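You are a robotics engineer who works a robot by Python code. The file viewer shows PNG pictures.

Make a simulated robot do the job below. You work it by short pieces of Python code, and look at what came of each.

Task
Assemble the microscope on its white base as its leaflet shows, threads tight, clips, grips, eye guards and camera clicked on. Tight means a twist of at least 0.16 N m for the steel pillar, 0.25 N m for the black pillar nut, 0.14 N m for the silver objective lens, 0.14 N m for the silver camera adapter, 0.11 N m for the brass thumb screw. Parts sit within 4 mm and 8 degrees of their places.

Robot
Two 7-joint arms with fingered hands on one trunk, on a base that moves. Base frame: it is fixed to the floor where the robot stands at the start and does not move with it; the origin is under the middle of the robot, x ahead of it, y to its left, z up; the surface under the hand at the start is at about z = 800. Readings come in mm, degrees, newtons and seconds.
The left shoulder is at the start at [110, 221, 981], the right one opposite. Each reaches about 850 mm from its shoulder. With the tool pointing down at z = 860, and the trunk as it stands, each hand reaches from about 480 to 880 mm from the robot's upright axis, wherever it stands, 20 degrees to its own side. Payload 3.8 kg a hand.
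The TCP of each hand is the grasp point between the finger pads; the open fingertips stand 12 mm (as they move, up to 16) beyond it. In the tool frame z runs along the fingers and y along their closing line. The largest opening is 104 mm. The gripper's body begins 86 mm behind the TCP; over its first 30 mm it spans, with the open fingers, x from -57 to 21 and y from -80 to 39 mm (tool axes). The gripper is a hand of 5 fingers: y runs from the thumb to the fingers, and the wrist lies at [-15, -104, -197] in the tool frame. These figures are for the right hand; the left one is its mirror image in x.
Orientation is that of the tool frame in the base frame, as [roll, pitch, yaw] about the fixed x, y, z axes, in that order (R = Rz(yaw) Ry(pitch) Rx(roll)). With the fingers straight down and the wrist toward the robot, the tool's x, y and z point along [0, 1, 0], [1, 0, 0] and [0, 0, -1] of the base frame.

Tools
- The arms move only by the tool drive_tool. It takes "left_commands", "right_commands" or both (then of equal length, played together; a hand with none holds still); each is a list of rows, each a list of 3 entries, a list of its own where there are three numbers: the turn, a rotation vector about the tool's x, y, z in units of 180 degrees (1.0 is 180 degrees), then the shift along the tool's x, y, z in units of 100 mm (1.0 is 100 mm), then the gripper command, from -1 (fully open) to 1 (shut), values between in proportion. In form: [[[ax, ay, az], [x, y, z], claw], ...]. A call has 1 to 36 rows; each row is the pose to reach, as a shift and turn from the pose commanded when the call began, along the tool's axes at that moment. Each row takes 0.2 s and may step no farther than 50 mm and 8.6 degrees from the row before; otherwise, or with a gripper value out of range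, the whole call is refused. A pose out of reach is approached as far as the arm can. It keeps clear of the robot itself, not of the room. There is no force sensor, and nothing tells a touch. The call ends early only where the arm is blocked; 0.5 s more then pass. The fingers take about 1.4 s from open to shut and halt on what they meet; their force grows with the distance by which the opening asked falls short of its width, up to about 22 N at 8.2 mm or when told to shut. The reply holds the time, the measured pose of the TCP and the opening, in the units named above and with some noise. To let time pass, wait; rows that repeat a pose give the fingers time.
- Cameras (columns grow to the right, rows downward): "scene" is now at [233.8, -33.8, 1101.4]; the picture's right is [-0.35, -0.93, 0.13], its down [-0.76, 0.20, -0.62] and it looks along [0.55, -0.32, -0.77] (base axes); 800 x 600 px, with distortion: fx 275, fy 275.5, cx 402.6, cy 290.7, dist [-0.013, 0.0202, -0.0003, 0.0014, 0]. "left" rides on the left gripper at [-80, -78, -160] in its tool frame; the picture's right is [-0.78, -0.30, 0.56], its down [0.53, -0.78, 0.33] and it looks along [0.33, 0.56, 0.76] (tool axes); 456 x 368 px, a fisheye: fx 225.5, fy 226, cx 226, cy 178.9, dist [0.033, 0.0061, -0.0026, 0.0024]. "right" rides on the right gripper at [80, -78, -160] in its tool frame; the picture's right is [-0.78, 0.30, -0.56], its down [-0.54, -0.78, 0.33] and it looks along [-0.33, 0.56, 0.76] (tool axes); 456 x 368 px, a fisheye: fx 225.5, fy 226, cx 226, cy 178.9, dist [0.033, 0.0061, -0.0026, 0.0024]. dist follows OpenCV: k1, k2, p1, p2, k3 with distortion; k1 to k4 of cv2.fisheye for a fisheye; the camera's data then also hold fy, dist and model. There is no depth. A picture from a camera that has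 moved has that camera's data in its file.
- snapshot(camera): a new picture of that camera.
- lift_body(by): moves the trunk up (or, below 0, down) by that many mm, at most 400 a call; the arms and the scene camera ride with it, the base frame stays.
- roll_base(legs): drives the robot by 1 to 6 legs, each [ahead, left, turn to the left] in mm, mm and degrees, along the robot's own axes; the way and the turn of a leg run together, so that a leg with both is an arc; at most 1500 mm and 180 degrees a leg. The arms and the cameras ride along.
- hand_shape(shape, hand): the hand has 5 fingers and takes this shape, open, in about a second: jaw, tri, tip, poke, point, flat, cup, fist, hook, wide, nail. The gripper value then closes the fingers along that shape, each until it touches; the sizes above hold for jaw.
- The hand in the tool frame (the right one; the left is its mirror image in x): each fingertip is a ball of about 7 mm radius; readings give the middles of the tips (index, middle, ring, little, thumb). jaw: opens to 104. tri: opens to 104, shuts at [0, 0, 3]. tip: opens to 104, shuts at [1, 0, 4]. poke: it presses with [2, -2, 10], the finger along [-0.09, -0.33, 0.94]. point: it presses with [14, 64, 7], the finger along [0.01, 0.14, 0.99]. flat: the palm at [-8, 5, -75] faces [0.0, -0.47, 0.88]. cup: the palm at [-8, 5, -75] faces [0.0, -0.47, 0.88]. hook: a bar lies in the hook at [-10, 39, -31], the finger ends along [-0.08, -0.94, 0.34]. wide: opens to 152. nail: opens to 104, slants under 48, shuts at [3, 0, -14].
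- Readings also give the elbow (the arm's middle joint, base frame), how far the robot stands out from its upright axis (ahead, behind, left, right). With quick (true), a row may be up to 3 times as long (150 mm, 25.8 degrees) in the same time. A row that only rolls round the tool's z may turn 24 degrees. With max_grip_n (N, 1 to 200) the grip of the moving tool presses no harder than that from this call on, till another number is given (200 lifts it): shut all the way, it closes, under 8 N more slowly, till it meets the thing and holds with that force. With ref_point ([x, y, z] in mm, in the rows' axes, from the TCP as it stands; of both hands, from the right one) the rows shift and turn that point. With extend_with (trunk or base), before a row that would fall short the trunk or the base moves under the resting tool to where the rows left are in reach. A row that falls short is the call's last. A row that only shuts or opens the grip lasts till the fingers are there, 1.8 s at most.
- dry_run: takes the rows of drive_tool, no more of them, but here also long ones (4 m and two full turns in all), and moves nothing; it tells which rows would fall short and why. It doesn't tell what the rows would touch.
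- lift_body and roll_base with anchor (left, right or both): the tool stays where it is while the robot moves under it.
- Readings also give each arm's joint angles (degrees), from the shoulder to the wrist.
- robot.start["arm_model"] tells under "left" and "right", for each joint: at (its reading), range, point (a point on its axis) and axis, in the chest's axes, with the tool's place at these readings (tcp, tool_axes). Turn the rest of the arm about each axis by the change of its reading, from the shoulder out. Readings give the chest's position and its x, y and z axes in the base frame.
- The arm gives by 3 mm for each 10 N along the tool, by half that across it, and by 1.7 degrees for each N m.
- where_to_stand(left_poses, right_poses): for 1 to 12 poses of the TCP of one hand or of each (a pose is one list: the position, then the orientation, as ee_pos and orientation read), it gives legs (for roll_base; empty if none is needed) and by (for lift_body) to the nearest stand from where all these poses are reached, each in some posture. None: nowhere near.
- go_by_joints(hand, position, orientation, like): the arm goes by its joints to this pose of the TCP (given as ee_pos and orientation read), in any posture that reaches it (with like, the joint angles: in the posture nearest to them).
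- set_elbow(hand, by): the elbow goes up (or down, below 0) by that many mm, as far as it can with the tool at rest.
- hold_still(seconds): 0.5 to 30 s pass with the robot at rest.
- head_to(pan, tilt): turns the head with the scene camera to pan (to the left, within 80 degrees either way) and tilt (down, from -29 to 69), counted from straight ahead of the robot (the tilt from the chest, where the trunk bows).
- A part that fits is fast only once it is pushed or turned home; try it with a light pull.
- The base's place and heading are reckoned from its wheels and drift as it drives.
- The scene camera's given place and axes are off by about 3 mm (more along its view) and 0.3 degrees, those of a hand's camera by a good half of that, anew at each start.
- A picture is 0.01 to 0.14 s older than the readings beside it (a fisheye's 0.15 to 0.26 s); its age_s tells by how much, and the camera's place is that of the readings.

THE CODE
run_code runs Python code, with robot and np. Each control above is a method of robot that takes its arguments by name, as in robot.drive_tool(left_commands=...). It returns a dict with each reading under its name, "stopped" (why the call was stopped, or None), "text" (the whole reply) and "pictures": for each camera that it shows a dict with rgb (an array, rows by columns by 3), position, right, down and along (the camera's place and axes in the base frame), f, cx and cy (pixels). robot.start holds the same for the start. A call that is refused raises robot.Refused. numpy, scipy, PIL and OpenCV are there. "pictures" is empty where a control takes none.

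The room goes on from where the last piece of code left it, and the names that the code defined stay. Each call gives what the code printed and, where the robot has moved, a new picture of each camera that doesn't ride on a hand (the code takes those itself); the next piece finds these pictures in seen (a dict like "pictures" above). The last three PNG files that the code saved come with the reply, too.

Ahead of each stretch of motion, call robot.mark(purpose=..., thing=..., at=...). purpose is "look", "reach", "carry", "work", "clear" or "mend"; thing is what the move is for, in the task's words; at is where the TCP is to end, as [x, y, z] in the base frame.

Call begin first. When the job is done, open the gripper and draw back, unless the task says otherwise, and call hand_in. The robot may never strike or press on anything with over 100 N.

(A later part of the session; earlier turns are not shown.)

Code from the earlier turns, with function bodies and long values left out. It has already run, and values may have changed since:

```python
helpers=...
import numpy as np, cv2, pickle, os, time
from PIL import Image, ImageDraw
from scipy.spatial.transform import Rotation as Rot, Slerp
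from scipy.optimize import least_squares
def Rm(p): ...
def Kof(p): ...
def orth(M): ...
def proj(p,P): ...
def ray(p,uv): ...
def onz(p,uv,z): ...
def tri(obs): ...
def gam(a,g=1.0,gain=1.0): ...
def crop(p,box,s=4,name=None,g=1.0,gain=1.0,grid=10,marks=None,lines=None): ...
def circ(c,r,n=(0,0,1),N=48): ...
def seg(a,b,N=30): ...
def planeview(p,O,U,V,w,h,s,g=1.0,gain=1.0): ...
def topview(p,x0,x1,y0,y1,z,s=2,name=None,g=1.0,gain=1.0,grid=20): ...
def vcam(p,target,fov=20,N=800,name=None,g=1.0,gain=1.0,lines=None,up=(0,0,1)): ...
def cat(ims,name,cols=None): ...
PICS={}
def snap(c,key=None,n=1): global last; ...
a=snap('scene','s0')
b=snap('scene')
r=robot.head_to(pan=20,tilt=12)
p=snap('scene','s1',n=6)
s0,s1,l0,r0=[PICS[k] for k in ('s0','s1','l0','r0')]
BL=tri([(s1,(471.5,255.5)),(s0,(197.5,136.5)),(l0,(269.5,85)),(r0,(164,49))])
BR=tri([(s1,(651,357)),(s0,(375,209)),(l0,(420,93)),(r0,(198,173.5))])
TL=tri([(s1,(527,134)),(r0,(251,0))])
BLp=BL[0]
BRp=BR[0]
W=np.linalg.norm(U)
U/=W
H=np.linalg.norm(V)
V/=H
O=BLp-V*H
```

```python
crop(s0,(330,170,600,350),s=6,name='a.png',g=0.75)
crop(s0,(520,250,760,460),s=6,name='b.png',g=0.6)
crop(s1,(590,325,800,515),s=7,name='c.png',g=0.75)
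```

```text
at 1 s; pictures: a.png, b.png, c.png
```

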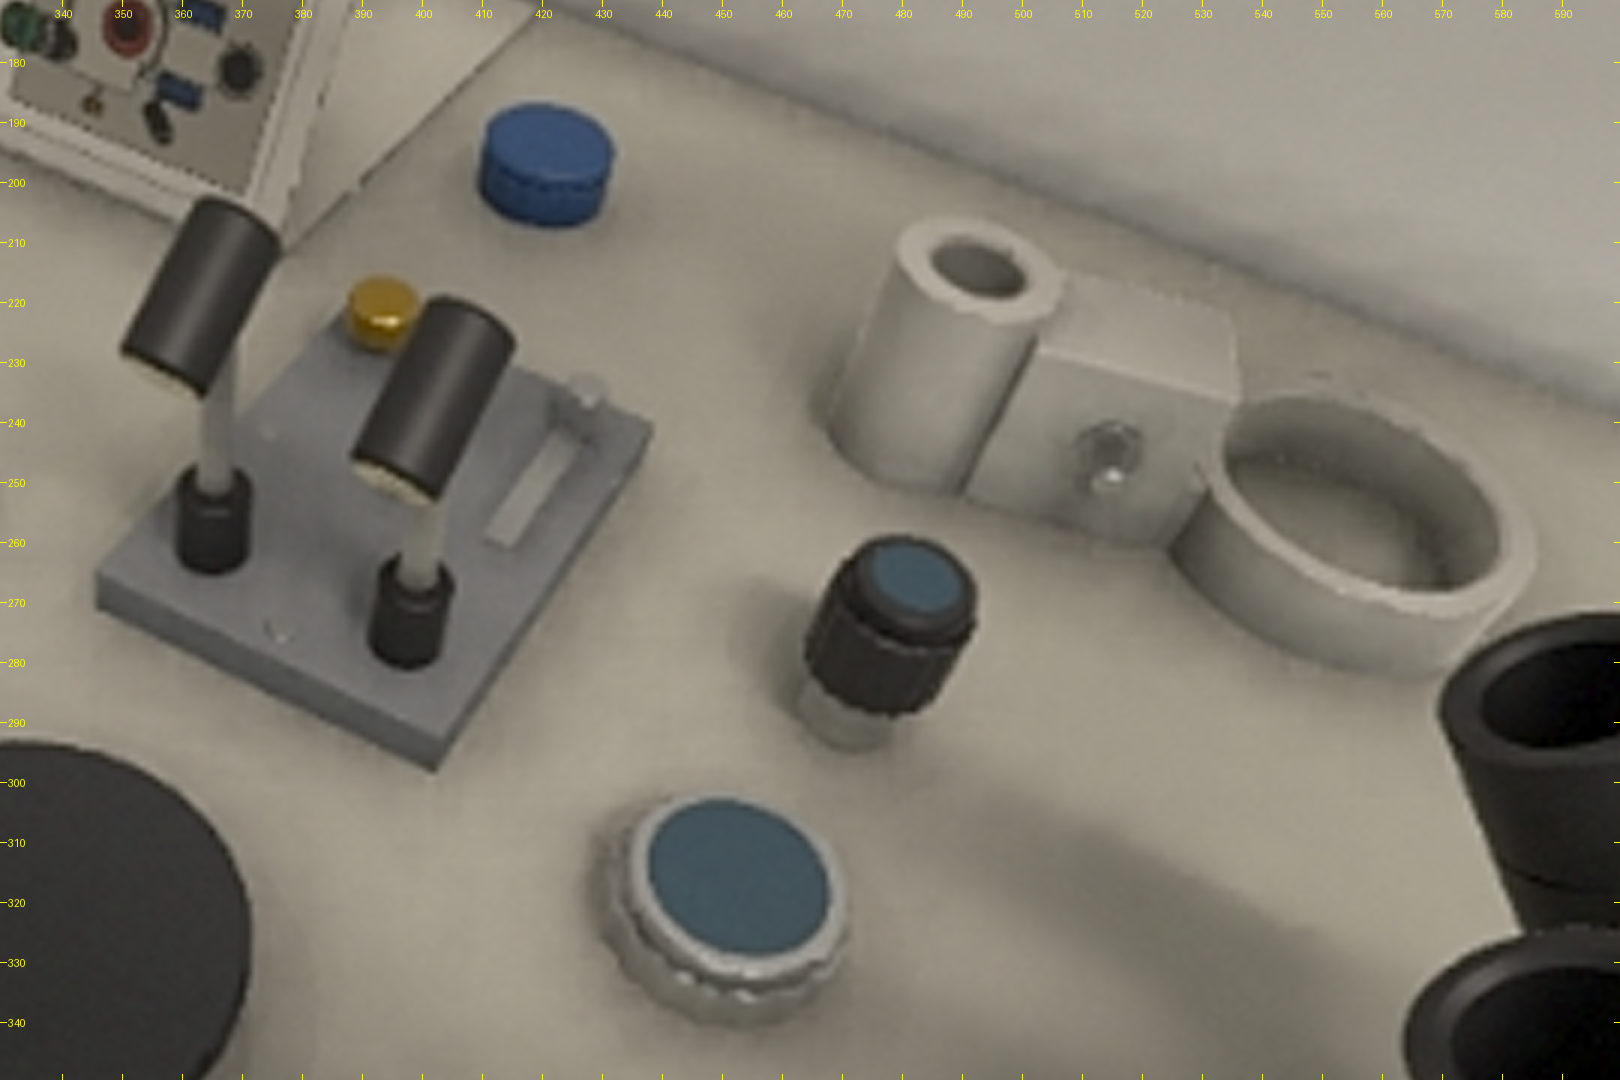

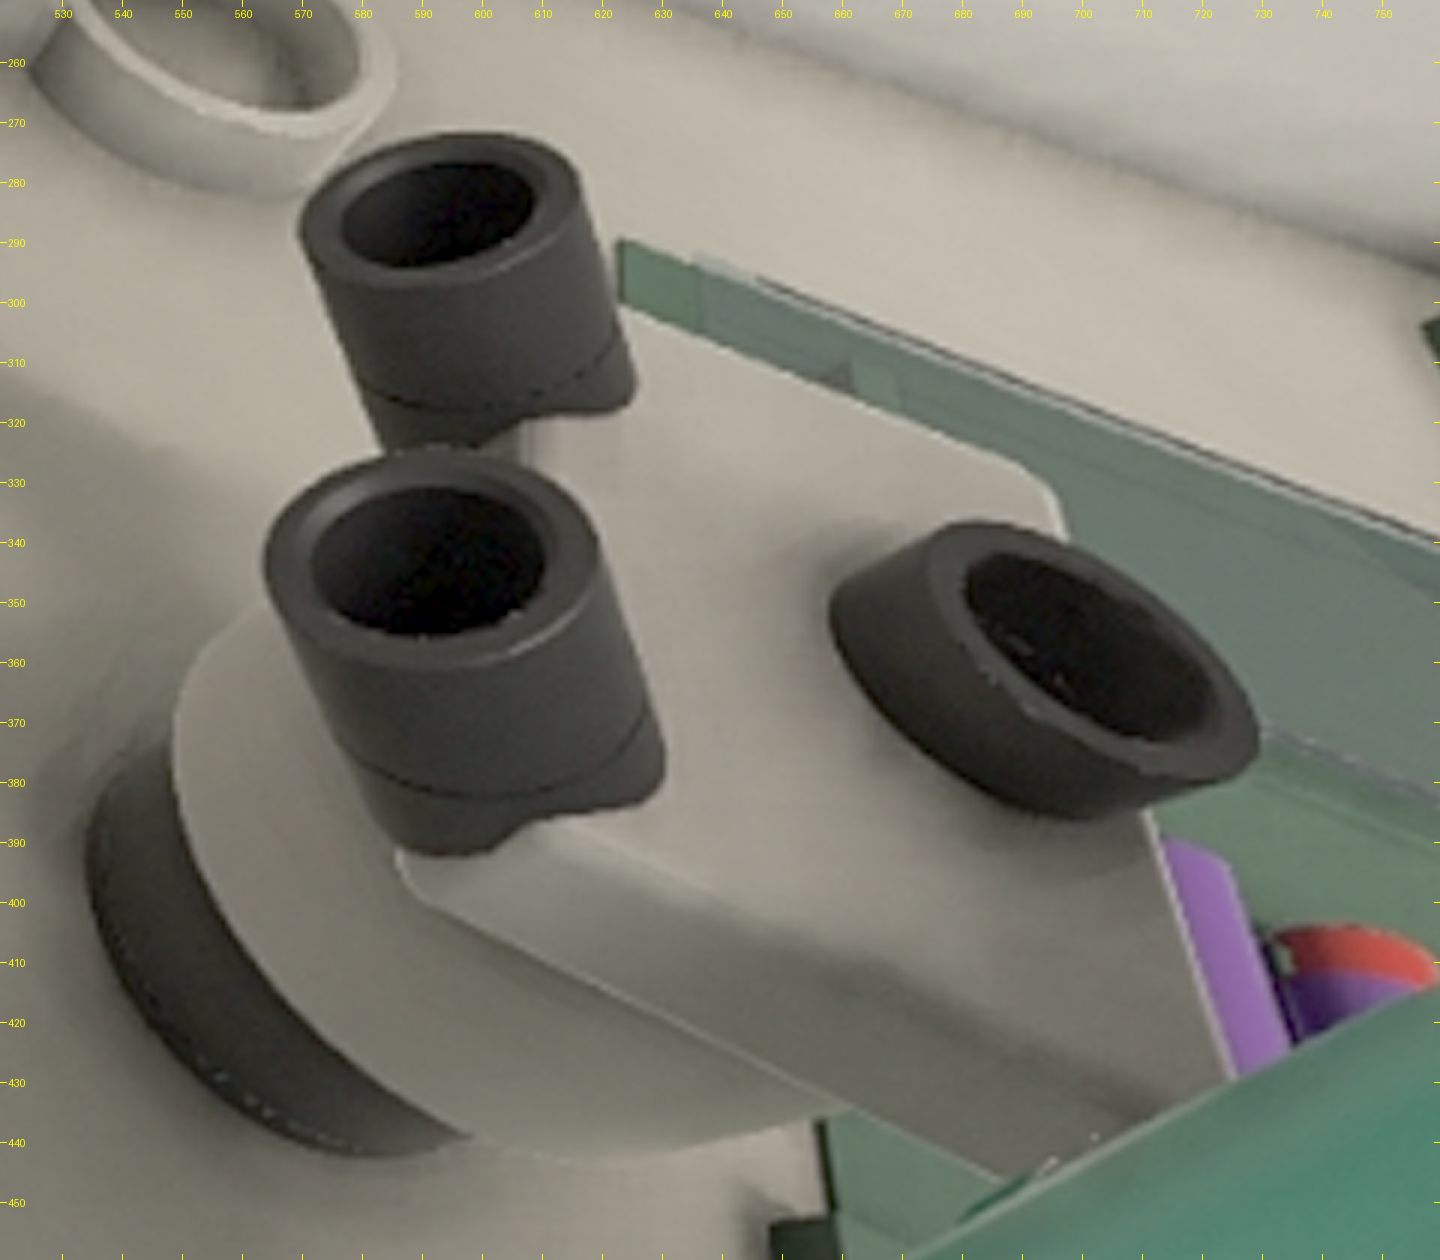

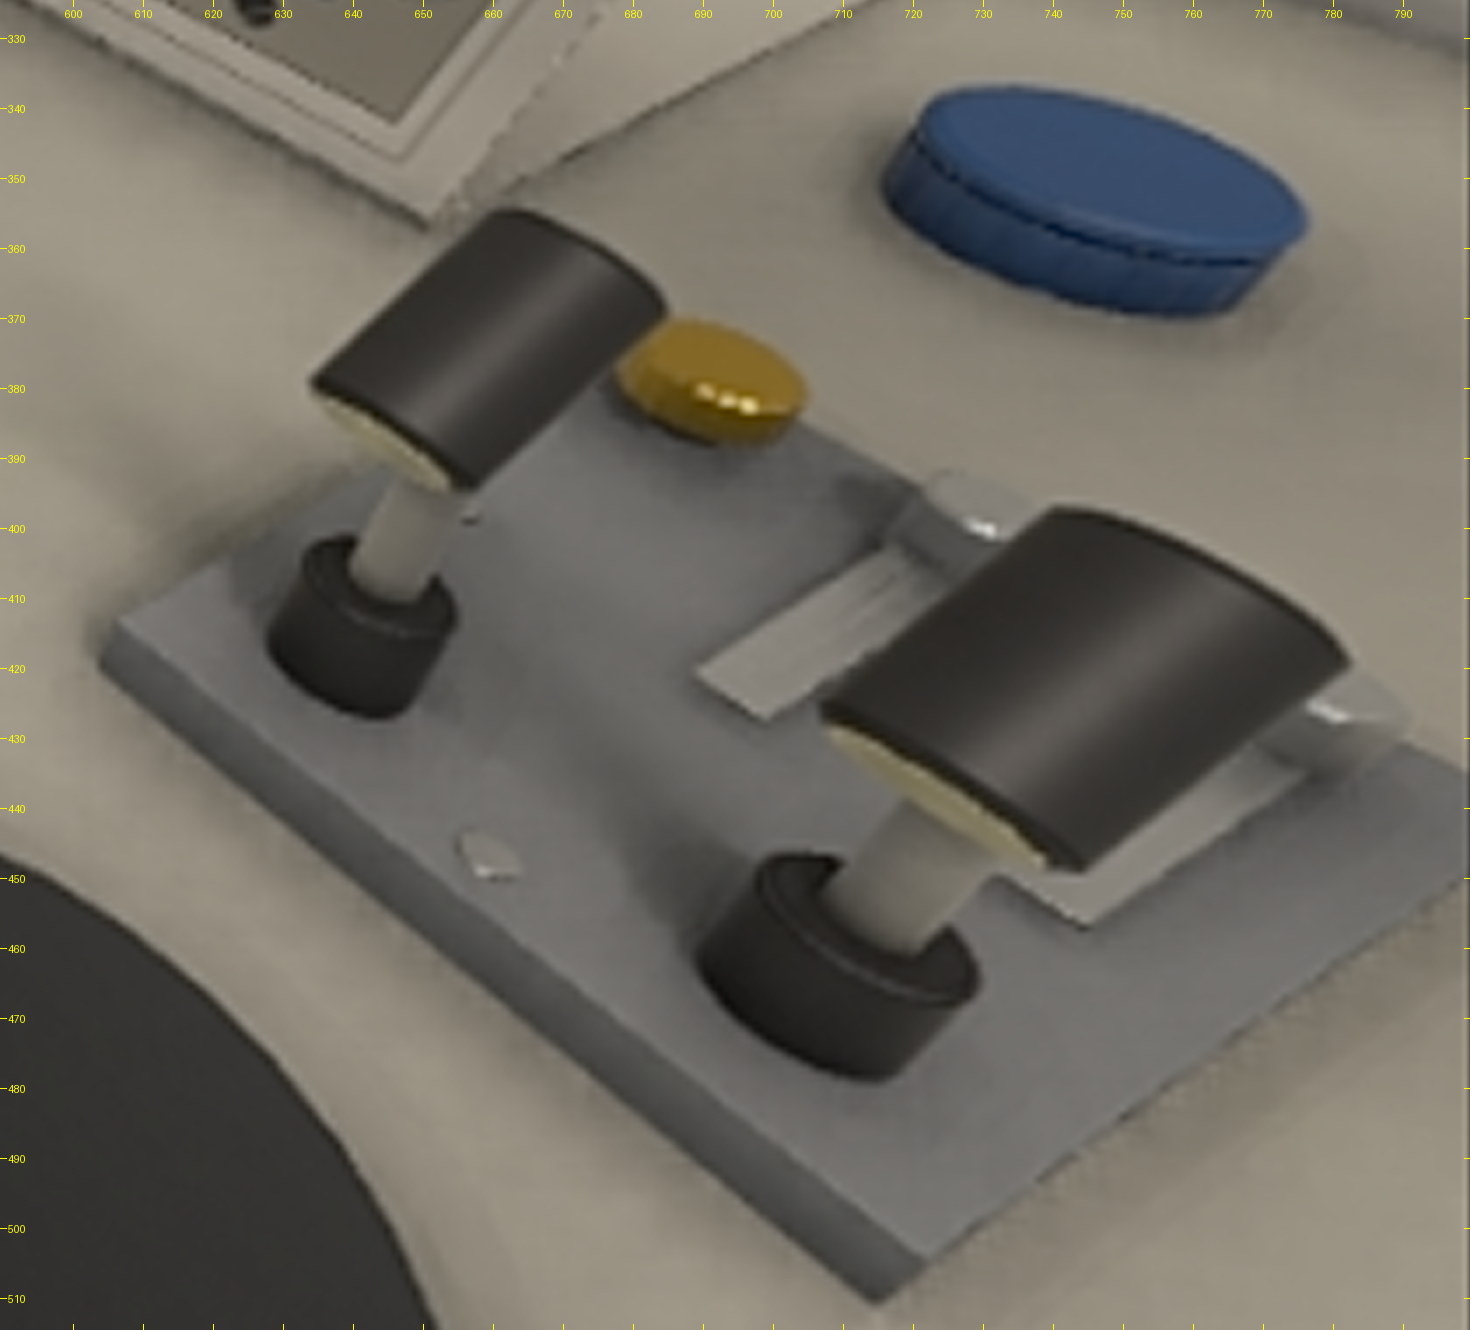

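```python
crop(s0,(20,20,320,320),s=5,name='a.png',g=0.8)
crop(s1,(380,190,590,430),s=6,name='b.png',g=0.8)
l0=snap('left','l0',n=8); r0=snap('right','r0',n=8)
crop(l0,(200,40,456,230),s=6,name='c.png',g=0.8,gain=1.2)
```

```text
at 1 s; pictures: a.png, b.png, c.png
```

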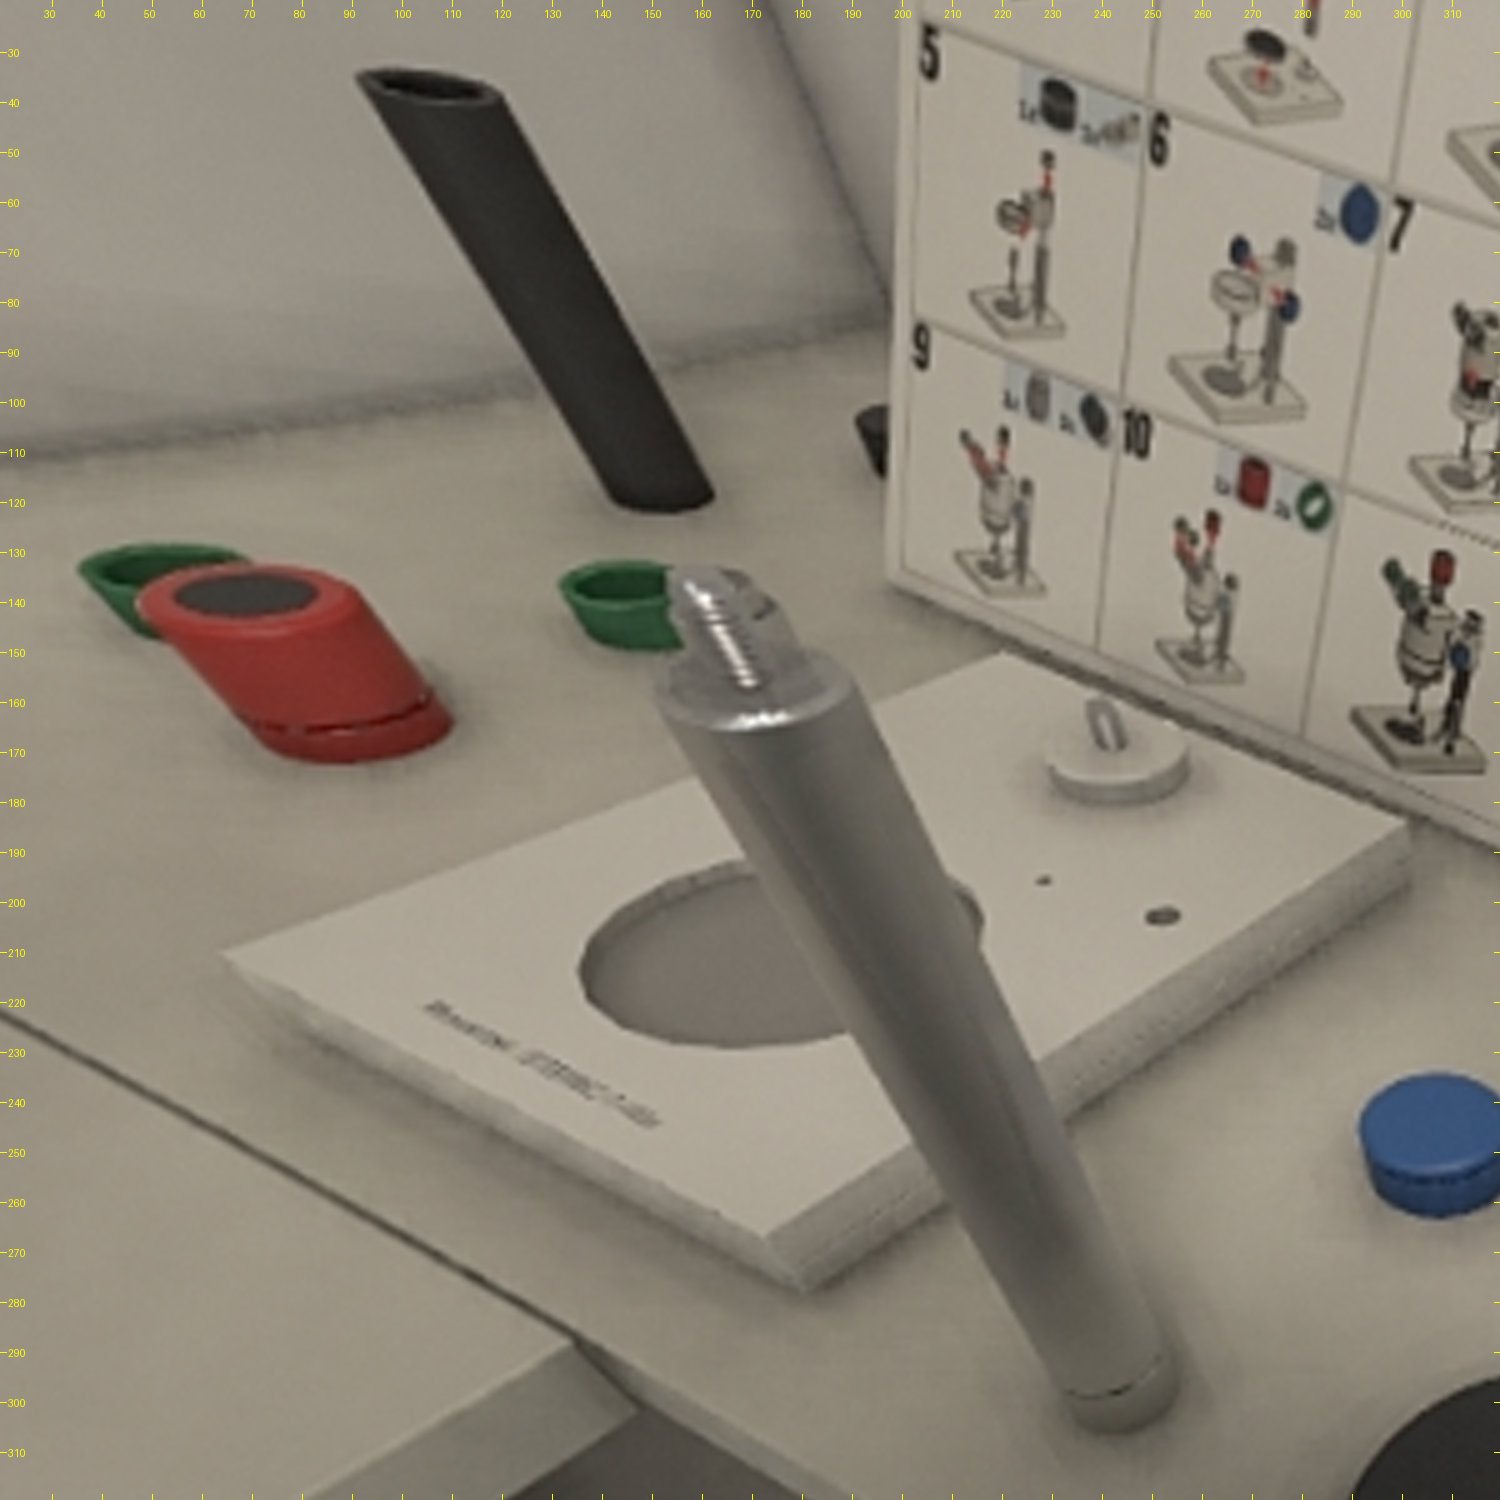

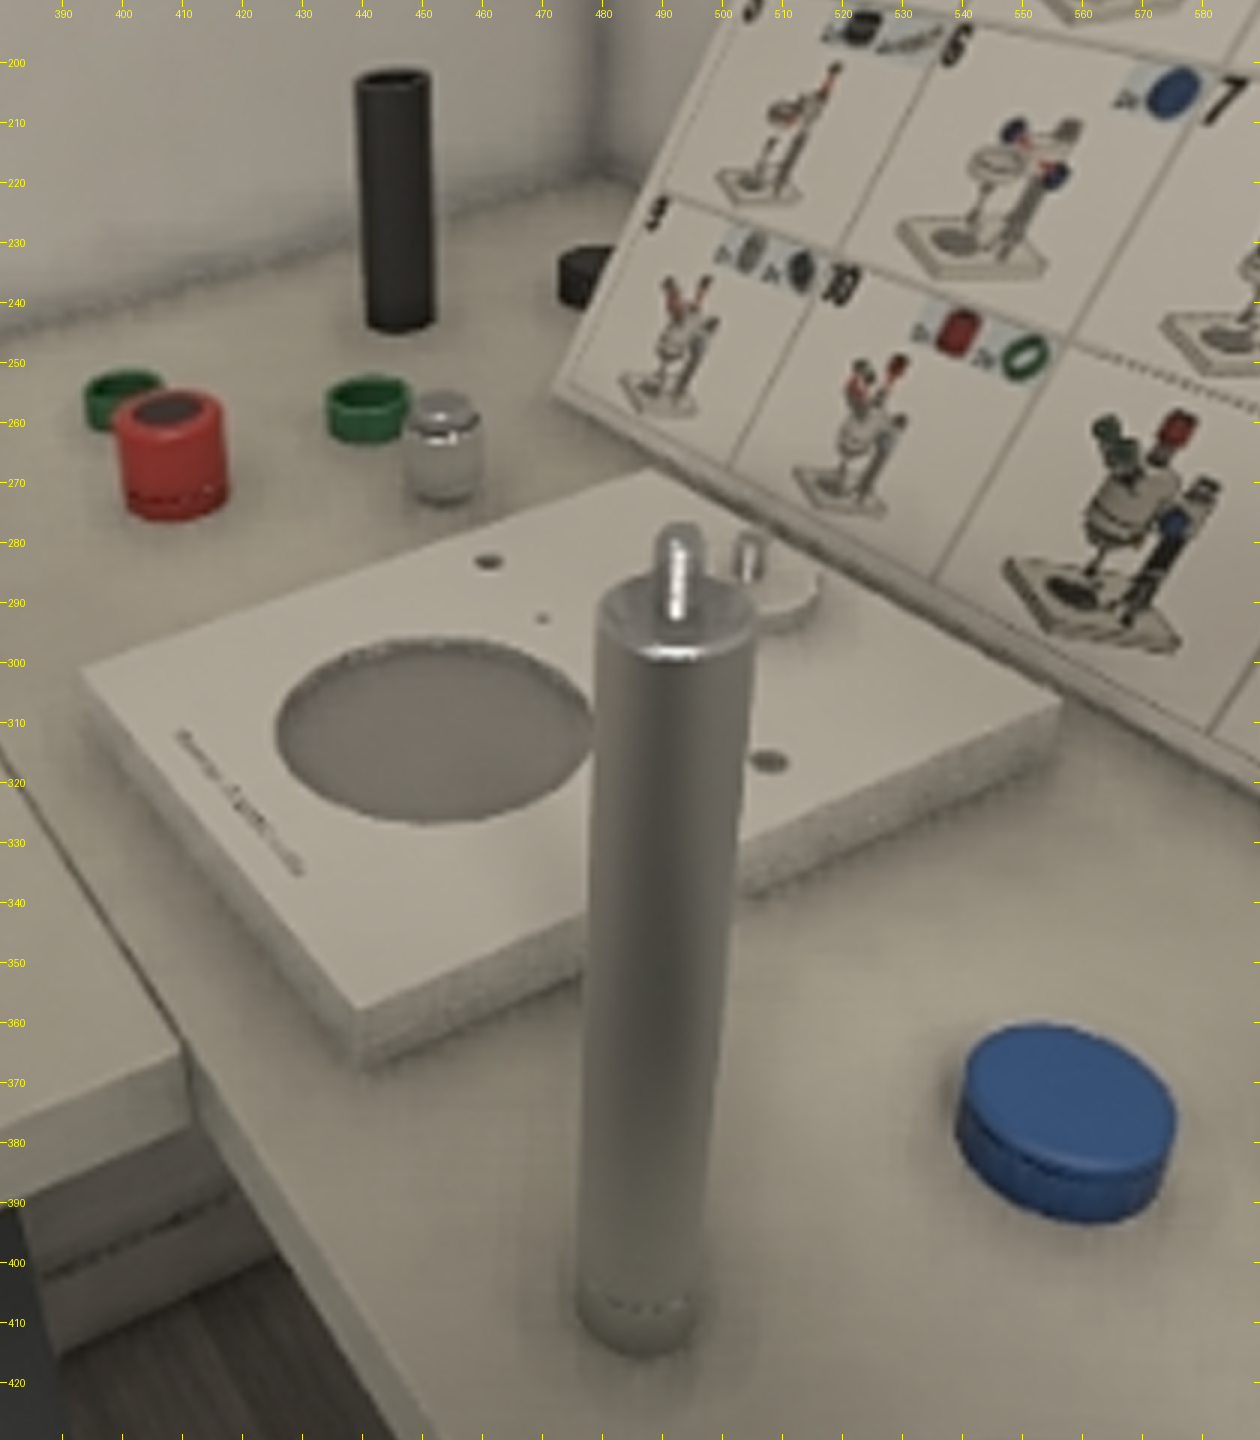

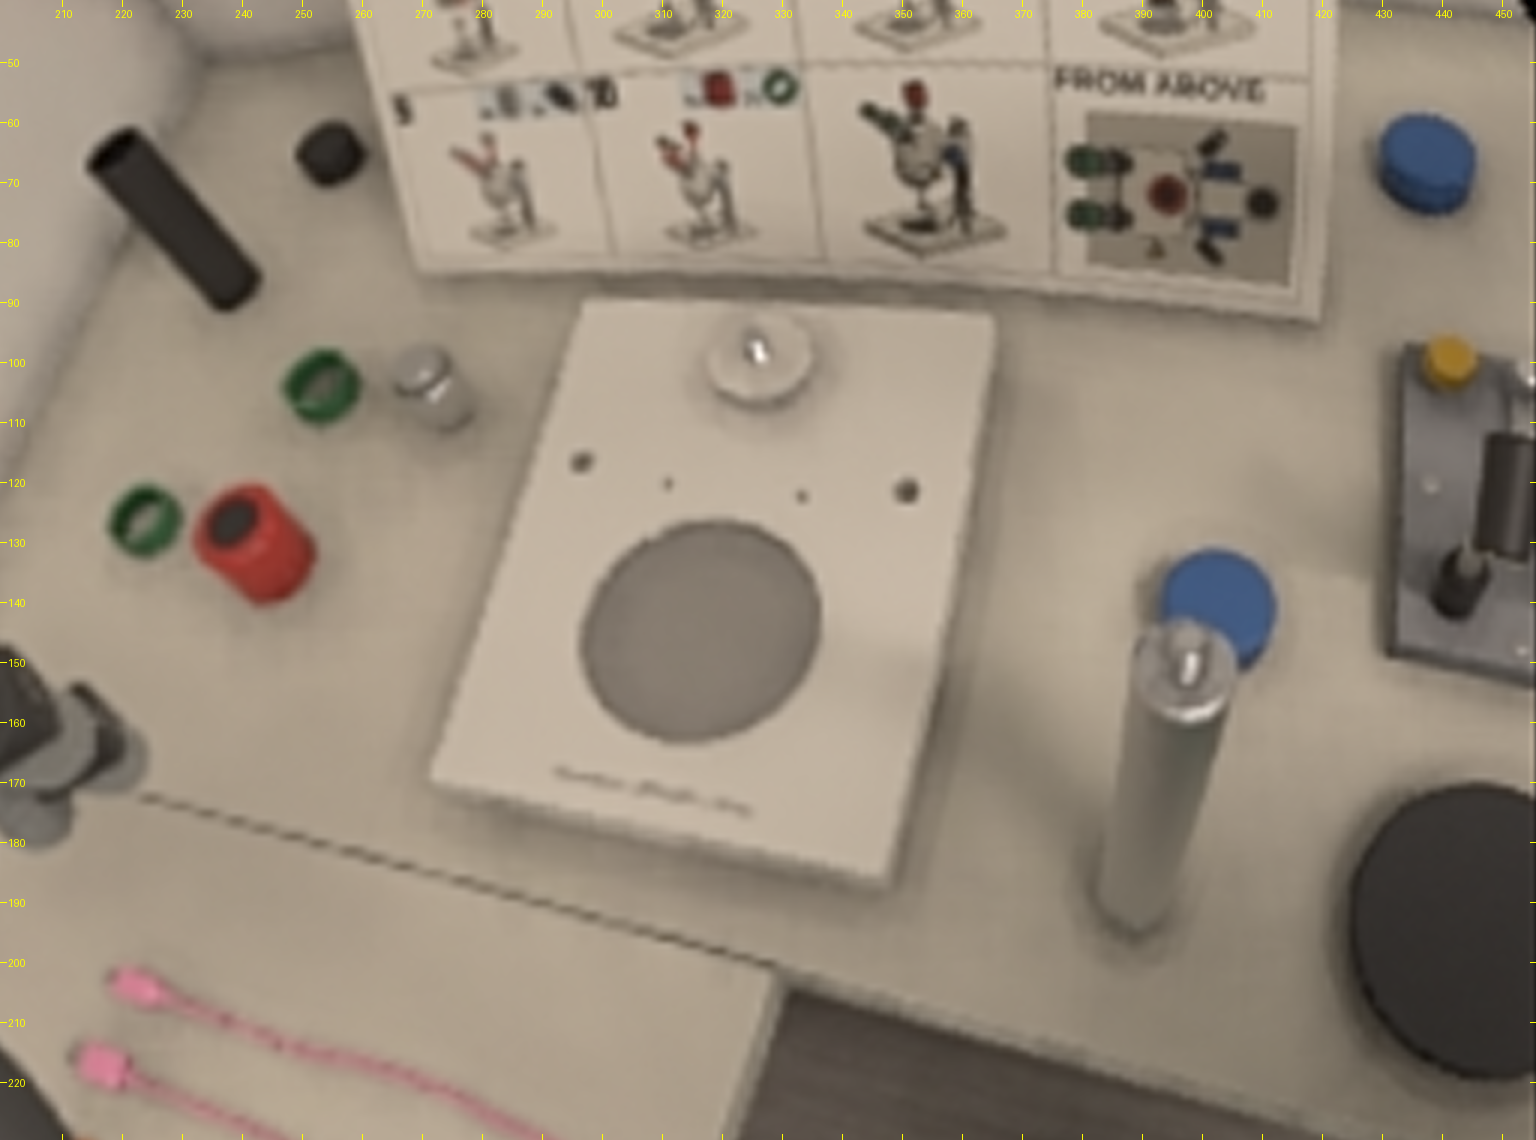

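```python
crop(r0,(60,0,240,190),s=8,name='a.png',g=0.8,gain=1.2)
crop(r0,(70,150,290,368),s=7,name='b.png',g=0.8,gain=1.2)
```

```text
at 1 s; pictures: a.png, b.png
```

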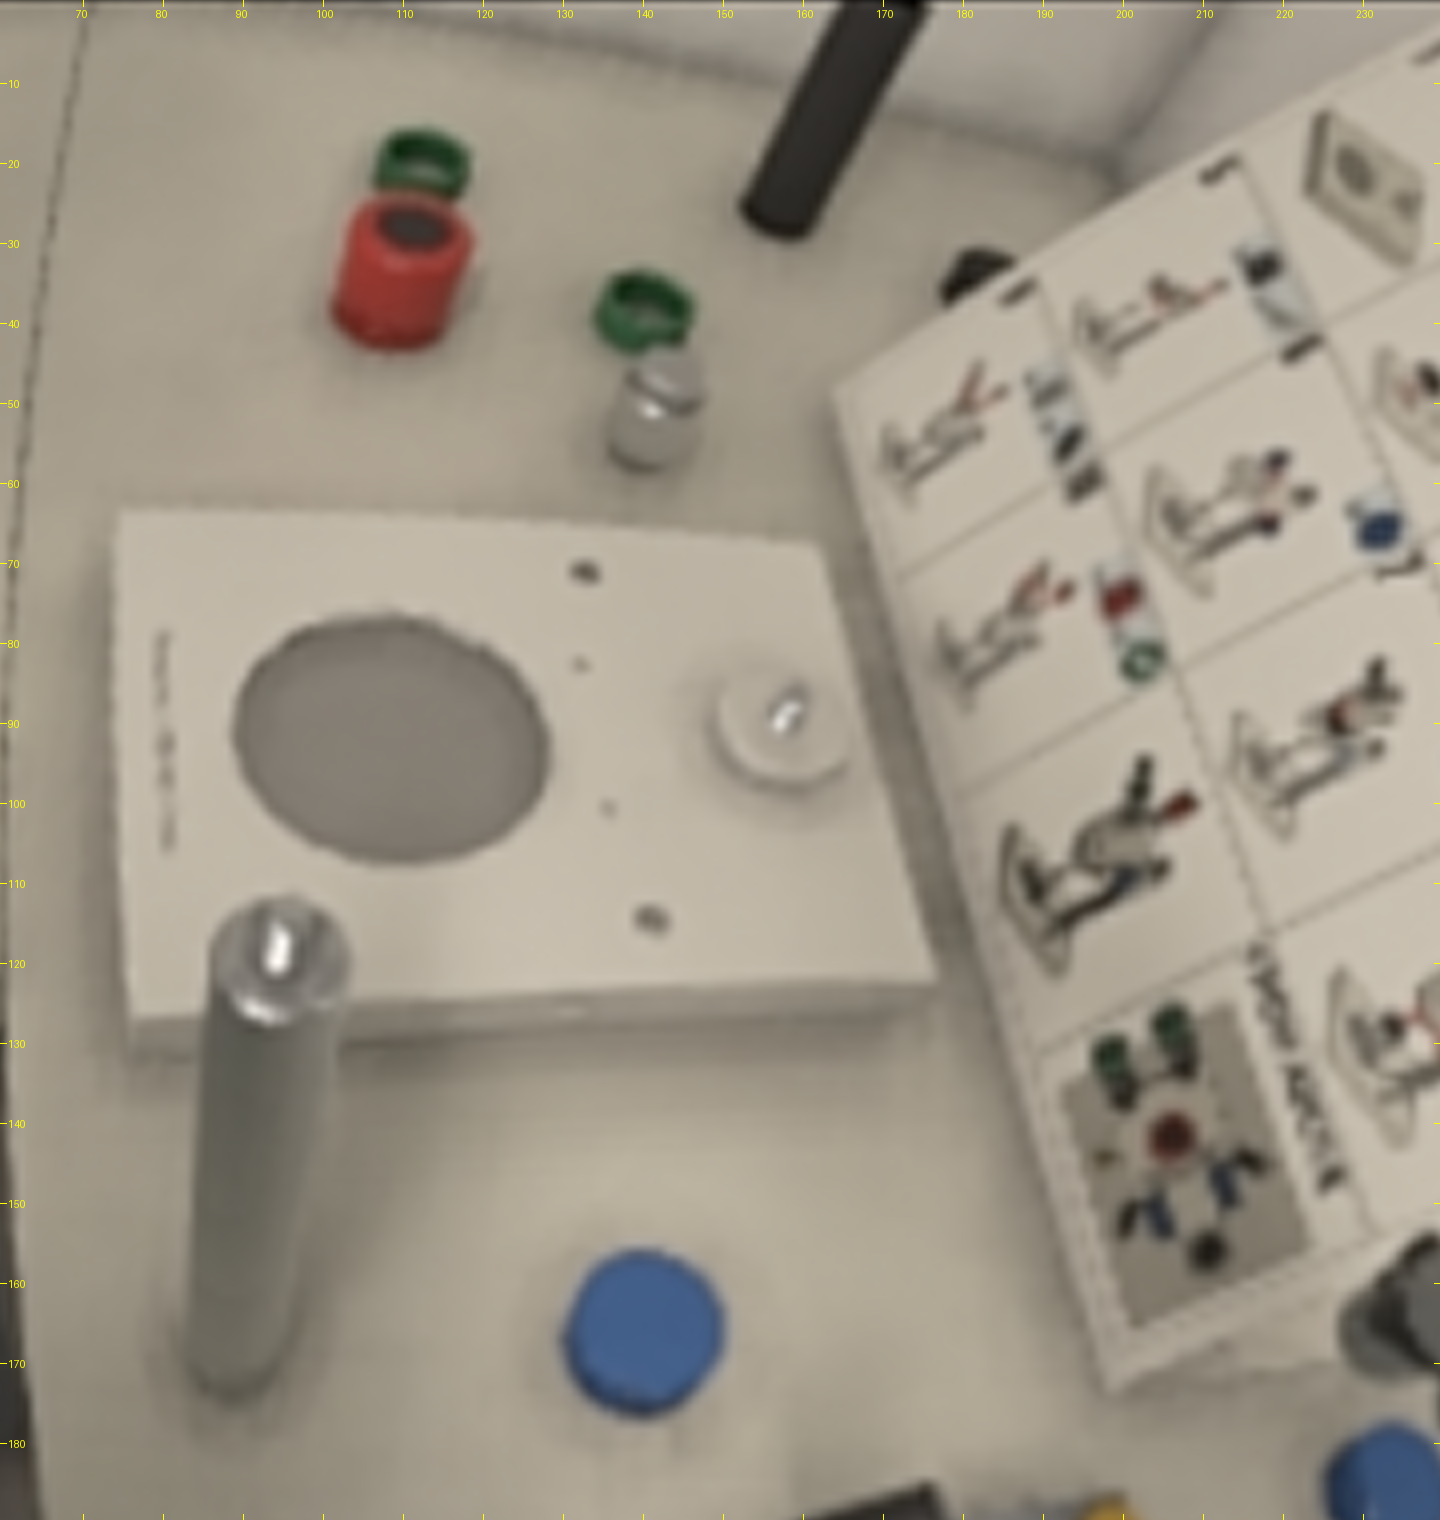

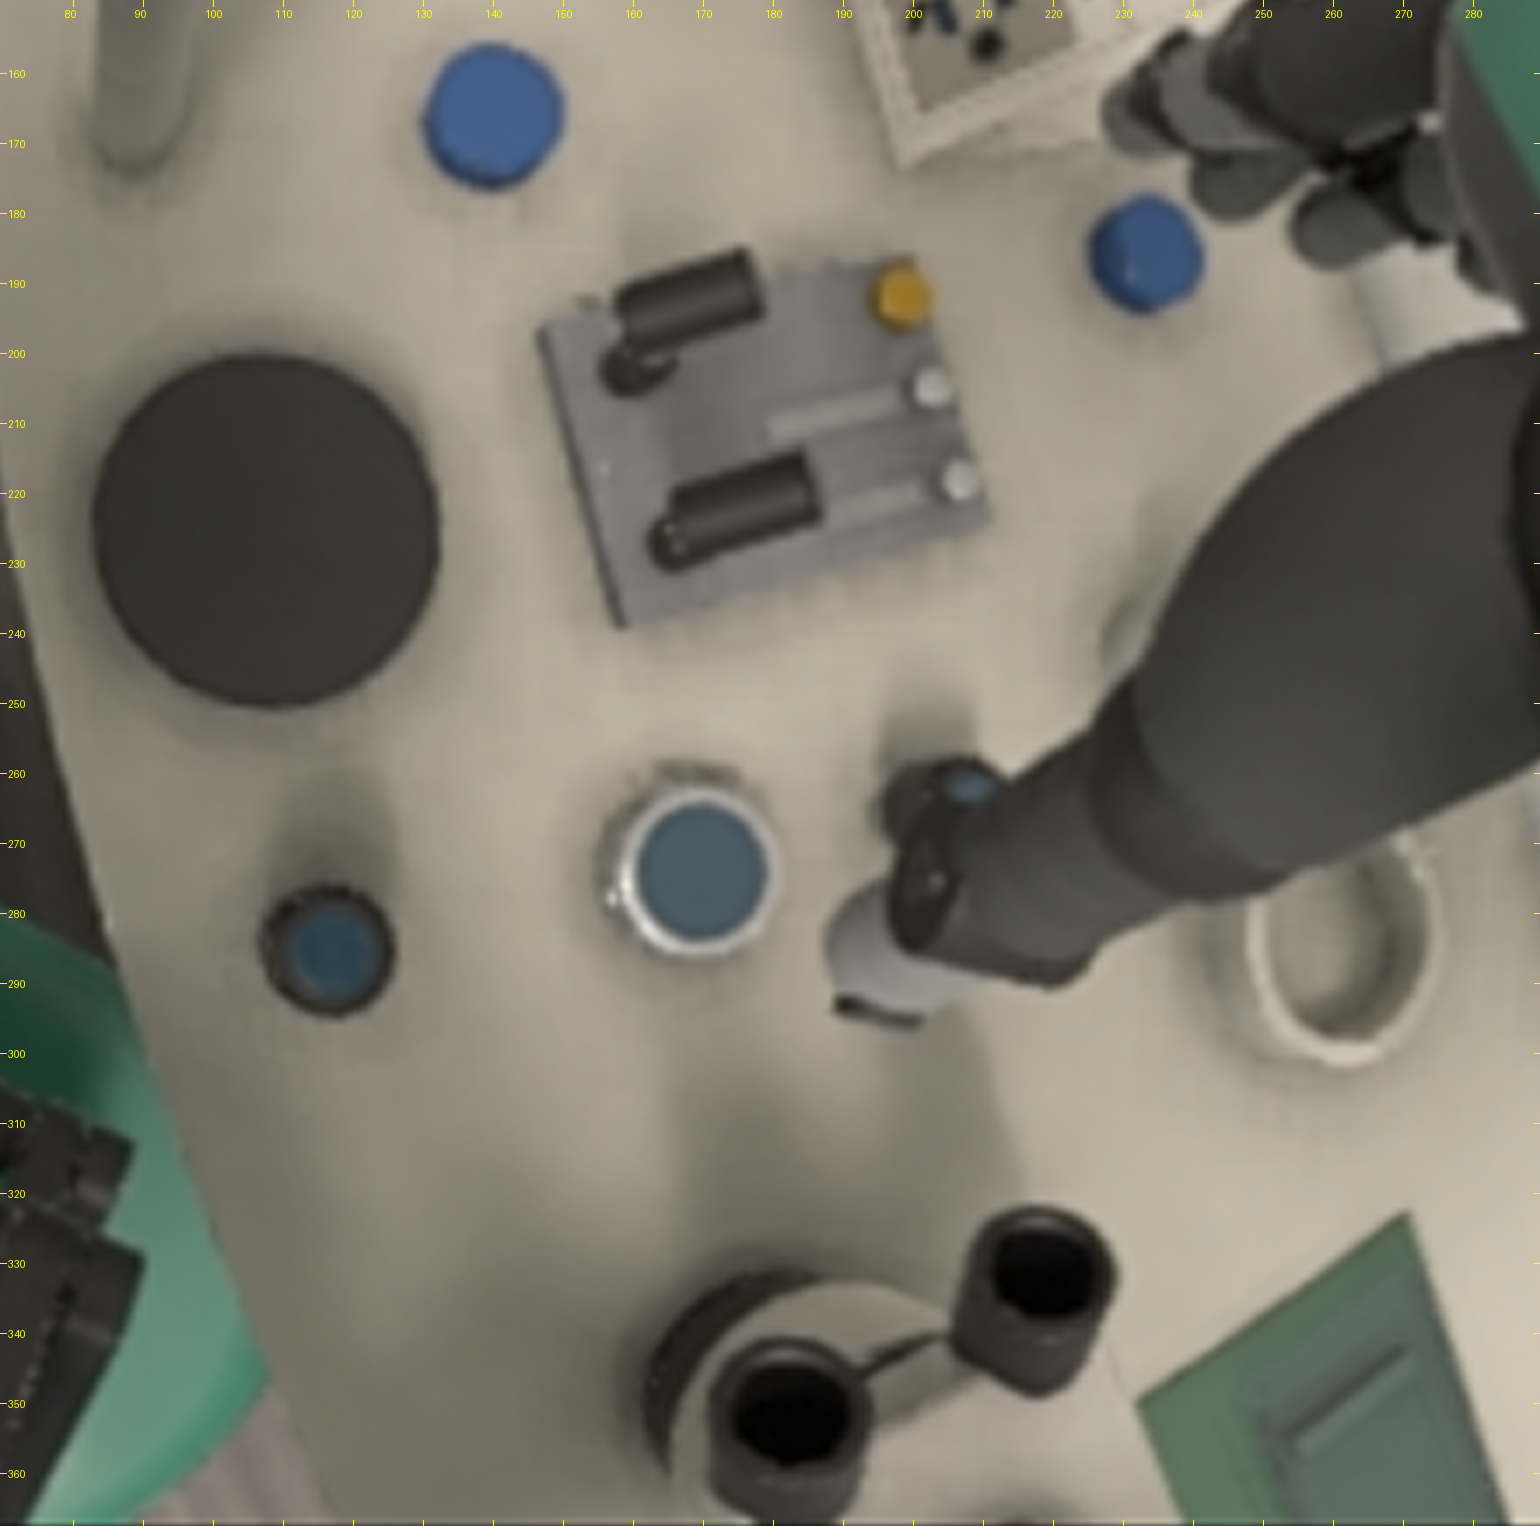

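```python
def px(o,s,X,Y): return (o[0]+(X-(s-1)/2)/s, o[1]+(Y-(s-1)/2)/s)
OBS=[] # (pic, name, uv, sigma)
def add(pic,o,s,d,sig=0.5):
    for k,(X,Y) in d.items(): OBS.append((pic,k,px(o,s,X,Y),sig))
add('s0',(20,20),5,dict(FL=(218,953),FR=(766,1238),BR=(1409,822),BL=(1005,652),lampR=(1163,916),clipR=(1044,881),camtop=(246,595),slvtop=(430,87)))
add('s1',(380,190),6,dict(FL=(80,670),FR=(358,1010),BR=(1064,702),BL=(655,468),lampL=(488,562),clipL=(542,619),lampR=(769,762),camtop=(168,408),slvtop=(393,78),blue1=(1069,1096)))
add('l0',(200,40),6,dict(FL=(428,780),FR=(888,877),BR=(997,316),BL=(585,297),lampL=(582,462),clipL=(668,484),clipR=(802,496),lampR=(906,491),camtop=(231,522),slvtop=(113,150),blue1=(1219,605),blue2=(1428,157),brass=(1451,358),rivF=(1522,651),rivL=(1431,486)))
add('r0',(60,0),8,dict(FL=(116,509),FR=(131,1019),BR=(940,983),BL=(819,543),lampL=(585,572),clipL=(580,664),clipR=(608,808),lampR=(651,919),camtop=(414,228),blue1=(645,1328)))
add('r0',(70,150),7,dict(blue2=(1153,251),brass=(904,295),clip1=(932,386),clip2=(959,480),obj=(702,871),ep1=(333,953),hFL=(543,326),hFR=(625,627),hBR=(992,518),rivF=(603,467),tubeA=(1042,1271),tubeB=(790,1412)))
add('s0',(330,170),6,dict(blue2=(550,143),brass=(384,300),clip2=(587,387),obj=(739,877),hFL=(97,573),hFR=(437,736),hBR=(655,424),rivF=(279,631),rivL=(266,430)))
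add('s0',(520,250),6,dict(tubeA=(439,212),tubeB=(430,560)),1.0)
add('s1',(590,325),7,dict(blue2=(1112,168),brass=(717,369),hFL=(116,621),hFR=(928,1258),rivF=(490,856),clip1=(975,503),clip2=(1352,693)),0.8)
OBS.append(('s0','ep1',(410.3,370.7),1.0))
CAMOF={'s':'scene','l':'left','r':'right'}
def corr(p,m):
    R=orth(Rm(p)).T; q=dict(p)
    q['position']=p['position']+R@m[:3]; R2=R@Rot.from_rotvec(np.radians(m[3:6])).as_matrix()
    q['right'],q['down'],q['along']=R2.T
    return q
names=sorted({o[1] for o in OBS})
X0=np.array([tri([(PICS[o[0]],o[2]) for o in OBS if o[1]==n])[0] for n in names])
def res(x,full=False):
    M=dict(scene=x[:6],left=x[6:12],right=x[12:18]); X=x[18:].reshape(-1,3)
    cp={k:corr(PICS[k],M[CAMOF[k[0]]]) for k in {o[0] for o in OBS}}
    r=[(proj(cp[o[0]],X[names.index(o[1])])-o[2])/o[3] for o in OBS]
    if full: return r
    pri=np.r_[x[:6]/[2,2,3.5,.25,.25,.25],x[6:12]/[1.2,1.2,2,.15,.15,.15],x[12:18]/[1.2,1.2,2,.15,.15,.15]]
    zz=X[[names.index(k) for k in ('FL','FR','BR','BL','lampL','lampR','clipL','clipR')],2]
    return np.r_[np.ravel(r),pri,(zz-zz.mean())/0.1]
sol=least_squares(res,np.r_[np.zeros(18),X0.ravel()],loss='soft_l1')
print(sol.x[:18].reshape(3,6))
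Xs=dict(zip(names,sol.x[18:].reshape(-1,3)))
for n in names: print(n,Xs[n],[(o[0],np.round(r*o[3],1).tolist()) for o,r in zip(OBS,res(sol.x,True)) if o[1]==n])
print(np.linalg.norm(Xs['FL']-Xs['FR']),np.linalg.norm(Xs['BL']-Xs['BR']),np.linalg.norm(Xs['FL']-Xs['BL']),np.linalg.norm(Xs['FR']-Xs['BR']))
d=Xs['BL']-Xs['FL']+Xs['BR']-Xs['FR']; print(np.degrees(np.arctan2(d[1],d[0])))
MOUNT=dict(scene=sol.x[:6],left=sol.x[6:12],right=sol.x[12:18])
```

```text
[[ 1.03  1.67  5.73 -0.08 -0.22 -0.12]
 [-0.07  0.97 -1.14 -0.16  0.14  0.01]
 [ 0.93  0.05 -0.56  0.    0.08  0.02]]
BL [834.96  64.65 820.2 ] [('s0', [0.1, -0.2]), ('s1', [-0.3, -0.2]), ('l0', [0.1, 0.3]), ('r0', [0.1, 0.3])]
BR [700.84 -60.42 820.2 ] [('s0', [-0.0, 0.2]), ('s1', [0.5, -0.2]), ('l0', [-0.3, -0.0]), ('r0', [-0.5, -0.0])]
FL [671.19 237.37 820.2 ] [('s0', [0.0, 0.2]), ('s1', [-0.1, -0.1]), ('l0', [0.1, -0.1]), ('r0', [0.1, -0.1])]
FR [538.54 111.66 820.2 ] [('s0', [-0.2, -0.0]), ('s1', [0.4, 0.4]), ('l0', [-0.5, -0.0]), ('r0', [0.2, 0.1])]
blue1 [552.14 -46.   814.7 ] [('s1', [-0.1, 0.2]), ('l0', [0.3, -0.0]), ('r0', [0.1, -0.4])]
blue2 [ 646.23 -268.23  816.26] [('l0', [0.8, -0.4]), ('r0', [0.1, 0.0]), ('s0', [-0.0, 0.2]), ('s1', [-0.4, -0.1])]
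brass [ 569.79 -184.8   825.04] [('l0', [0.0, -0.0]), ('r0', [-0.0, -0.0]), ('s0', [-0.1, 0.3]), ('s1', [0.3, -0.6])]
camtop [835.61 257.76 836.45] [('s0', [0.1, -0.2]), ('s1', [-0.0, 0.3]), ('l0', [0.0, 0.1]), ('r0', [-0.1, -0.3])]
clip1 [ 548.85 -205.3   823.82] [('r0', [-0.1, -0.4]), ('s1', [0.2, 0.2])]
clip2 [ 521.59 -224.14  828.96] [('r0', [-0.1, 0.4]), ('s0', [0.6, 0.0]), ('s1', [-0.3, -0.5])]
clipL [723.7   91.31 820.2 ] [('s1', [0.1, -0.0]), ('l0', [-0.1, 0.1]), ('r0', [-0.1, -0.0])]
clipR [682.81  52.11 820.2 ] [('s0', [0.0, -0.1]), ('l0', [0.0, 0.0]), ('r0', [-0.1, -0.0])]
ep1 [ 320.46 -111.68  846.02] [('r0', [0.0, 0.0]), ('s0', [-0.0, -0.0])]
hBR [ 525.61 -249.39  808.64] [('r0', [0.3, 0.4]), ('s0', [-0.3, -0.0])]
hFL [504.35 -91.33 809.9 ] [('r0', [0.1, -0.5]), ('s0', [-0.3, -0.0]), ('s1', [0.6, 0.7])]
hFR [ 435.81 -152.01  812.87] [('r0', [-0.1, 0.2]), ('s0', [0.3, 0.0]), ('s1', [-0.1, -0.3])]
lampL [758.04 114.07 820.2 ] [('s1', [0.3, -0.1]), ('l0', [-0.1, 0.2]), ('r0', [-0.1, -0.1])]
lampR [658.19  19.38 820.2 ] [('s0', [-0.1, 0.0]), ('s1', [0.1, -0.2]), ('l0', [0.0, 0.1]), ('r0', [0.1, 0.1])]
obj [ 383.01 -200.98  813.64] [('r0', [0.0, 0.0]), ('s0', [-0.0, -0.0])]
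rivF [ 474.59 -126.84  812.71] [('l0', [0.2, -0.2]), ('r0', [0.3, 0.2]), ('s0', [-0.2, -0.2]), ('s1', [-0.5, 0.5])]
rivL [ 540.46 -144.02  813.19] [('l0', [-0.1, 0.2]), ('s0', [0.1, -0.1])]
slvtop [1027.28  199.93  917.38] [('s0', [0.0, -0.0]), ('s1', [-0.1, 0.0]), ('l0', [0.0, 0.0])]
tubeA [ 313.32 -265.52  937.17] [('r0', [0.0, 0.0]), ('s0', [-0.0, -0.0])]
tubeB [ 268.98 -217.85  937.71] [('r0', [-0.0, -0.0]), ('s0', [0.1, 0.0])]
182.7521328197261 183.39048915003968 238.02310710228326 236.53626077344757
-46.59939806169907
at 1 s; pictures: none, as the robot has not moved
```

```python
C={k:corr(PICS[k],MOUNT[CAMOF[k[0]]]) for k in PICS}
TH=np.radians(-46.6); A_=np.array([np.cos(TH),np.sin(TH),0]); B_=np.array([-np.sin(TH),np.cos(TH),0]); Z_=np.array([0,0,1.])
def D(P): P=np.asarray(P,float); return np.stack([P@A_,P@B_,P@Z_],-1)
for n in names: print(n,D(Xs[n]))
print('legs',D(onz(C['s1'],[(403,503),(458,478),(145,545)],0)),D(onz(C['s0'],[(232,428)],0)))
print('desk edge',D(onz(C['s0'],[(0,212),(134,288),(330,410),(560,560)],799)))
print('side edge',D(onz(C['s1'],[(410,365),(200,460),(0,545)],799)))
print('wall',D(onz(C['s0'],[(440,173),(600,233),(790,300),(190,84),(30,110)],799)))
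print('leaflet',D(BLp),D(BRp),D(O))
crop(s0,(220,440,560,600),s=4,name='a.png',g=0.6)
crop(r0,(0,220,140,368),s=6,name='b.png',g=0.6)
crop(l0,(330,220,456,368),s=6,name='c.png',g=0.6)
```

```text
BL [526.72 651.08 820.2 ]
BR [525.44 467.7  820.2 ]
FL [288.7  650.76 820.2 ]
FR [288.9  468.01 820.2 ]
blue1 [412.79 369.57 814.7 ]
blue2 [638.9  285.24 816.26]
brass [525.77 287.02 825.04]
camtop [386.86 784.24 836.45]
clip1 [526.27 257.72 823.82]
clip2 [521.24 224.97 828.96]
clipL [430.9  588.56 820.2 ]
clipR [431.29 531.91 820.2 ]
ep1 [301.33 156.1  846.02]
hBR [542.34 210.54 808.64]
hFL [412.89 303.7  809.9 ]
hFR [409.88 212.2  812.87]
lampL [437.96 629.14 820.2 ]
lampR [438.15 491.53 820.2 ]
obj [409.19 140.2  813.64]
rivF [418.24 257.67 812.71]
rivL [475.98 293.72 813.19]
slvtop [560.56 883.77 917.38]
tubeA [408.2   45.22 937.17]
tubeB [343.1   45.75 937.71]
legs [[ 202.63  652.73    0.  ]
 [ 415.24  630.93    0.  ]
 [-628.93  961.45    0.  ]] [[196.36 645.99   0.  ]]
desk edge [[257.87 727.96 799.  ]
 [252.33 497.41 799.  ]
 [245.23 212.17 799.  ]
 [237.57 -18.05 799.  ]]
side edge [[ 251.51  498.05  799.  ]
 [ -42.74  493.16  799.  ]
 [-209.47  504.94  799.  ]]
wall [[ 770.1   292.57  799.  ]
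 [ 764.48  -54.18  799.  ]
 [ 754.87 -351.12  799.  ]
 [ 747.3  1000.42  799.  ]
 [ 436.91  999.82  799.  ]]
leaflet [561.41 758.26 804.1 ] [549.83 334.13 809.79] [ 701.17  754.44 1068.99]
at 1 s; pictures: a.png, b.png, c.png
```

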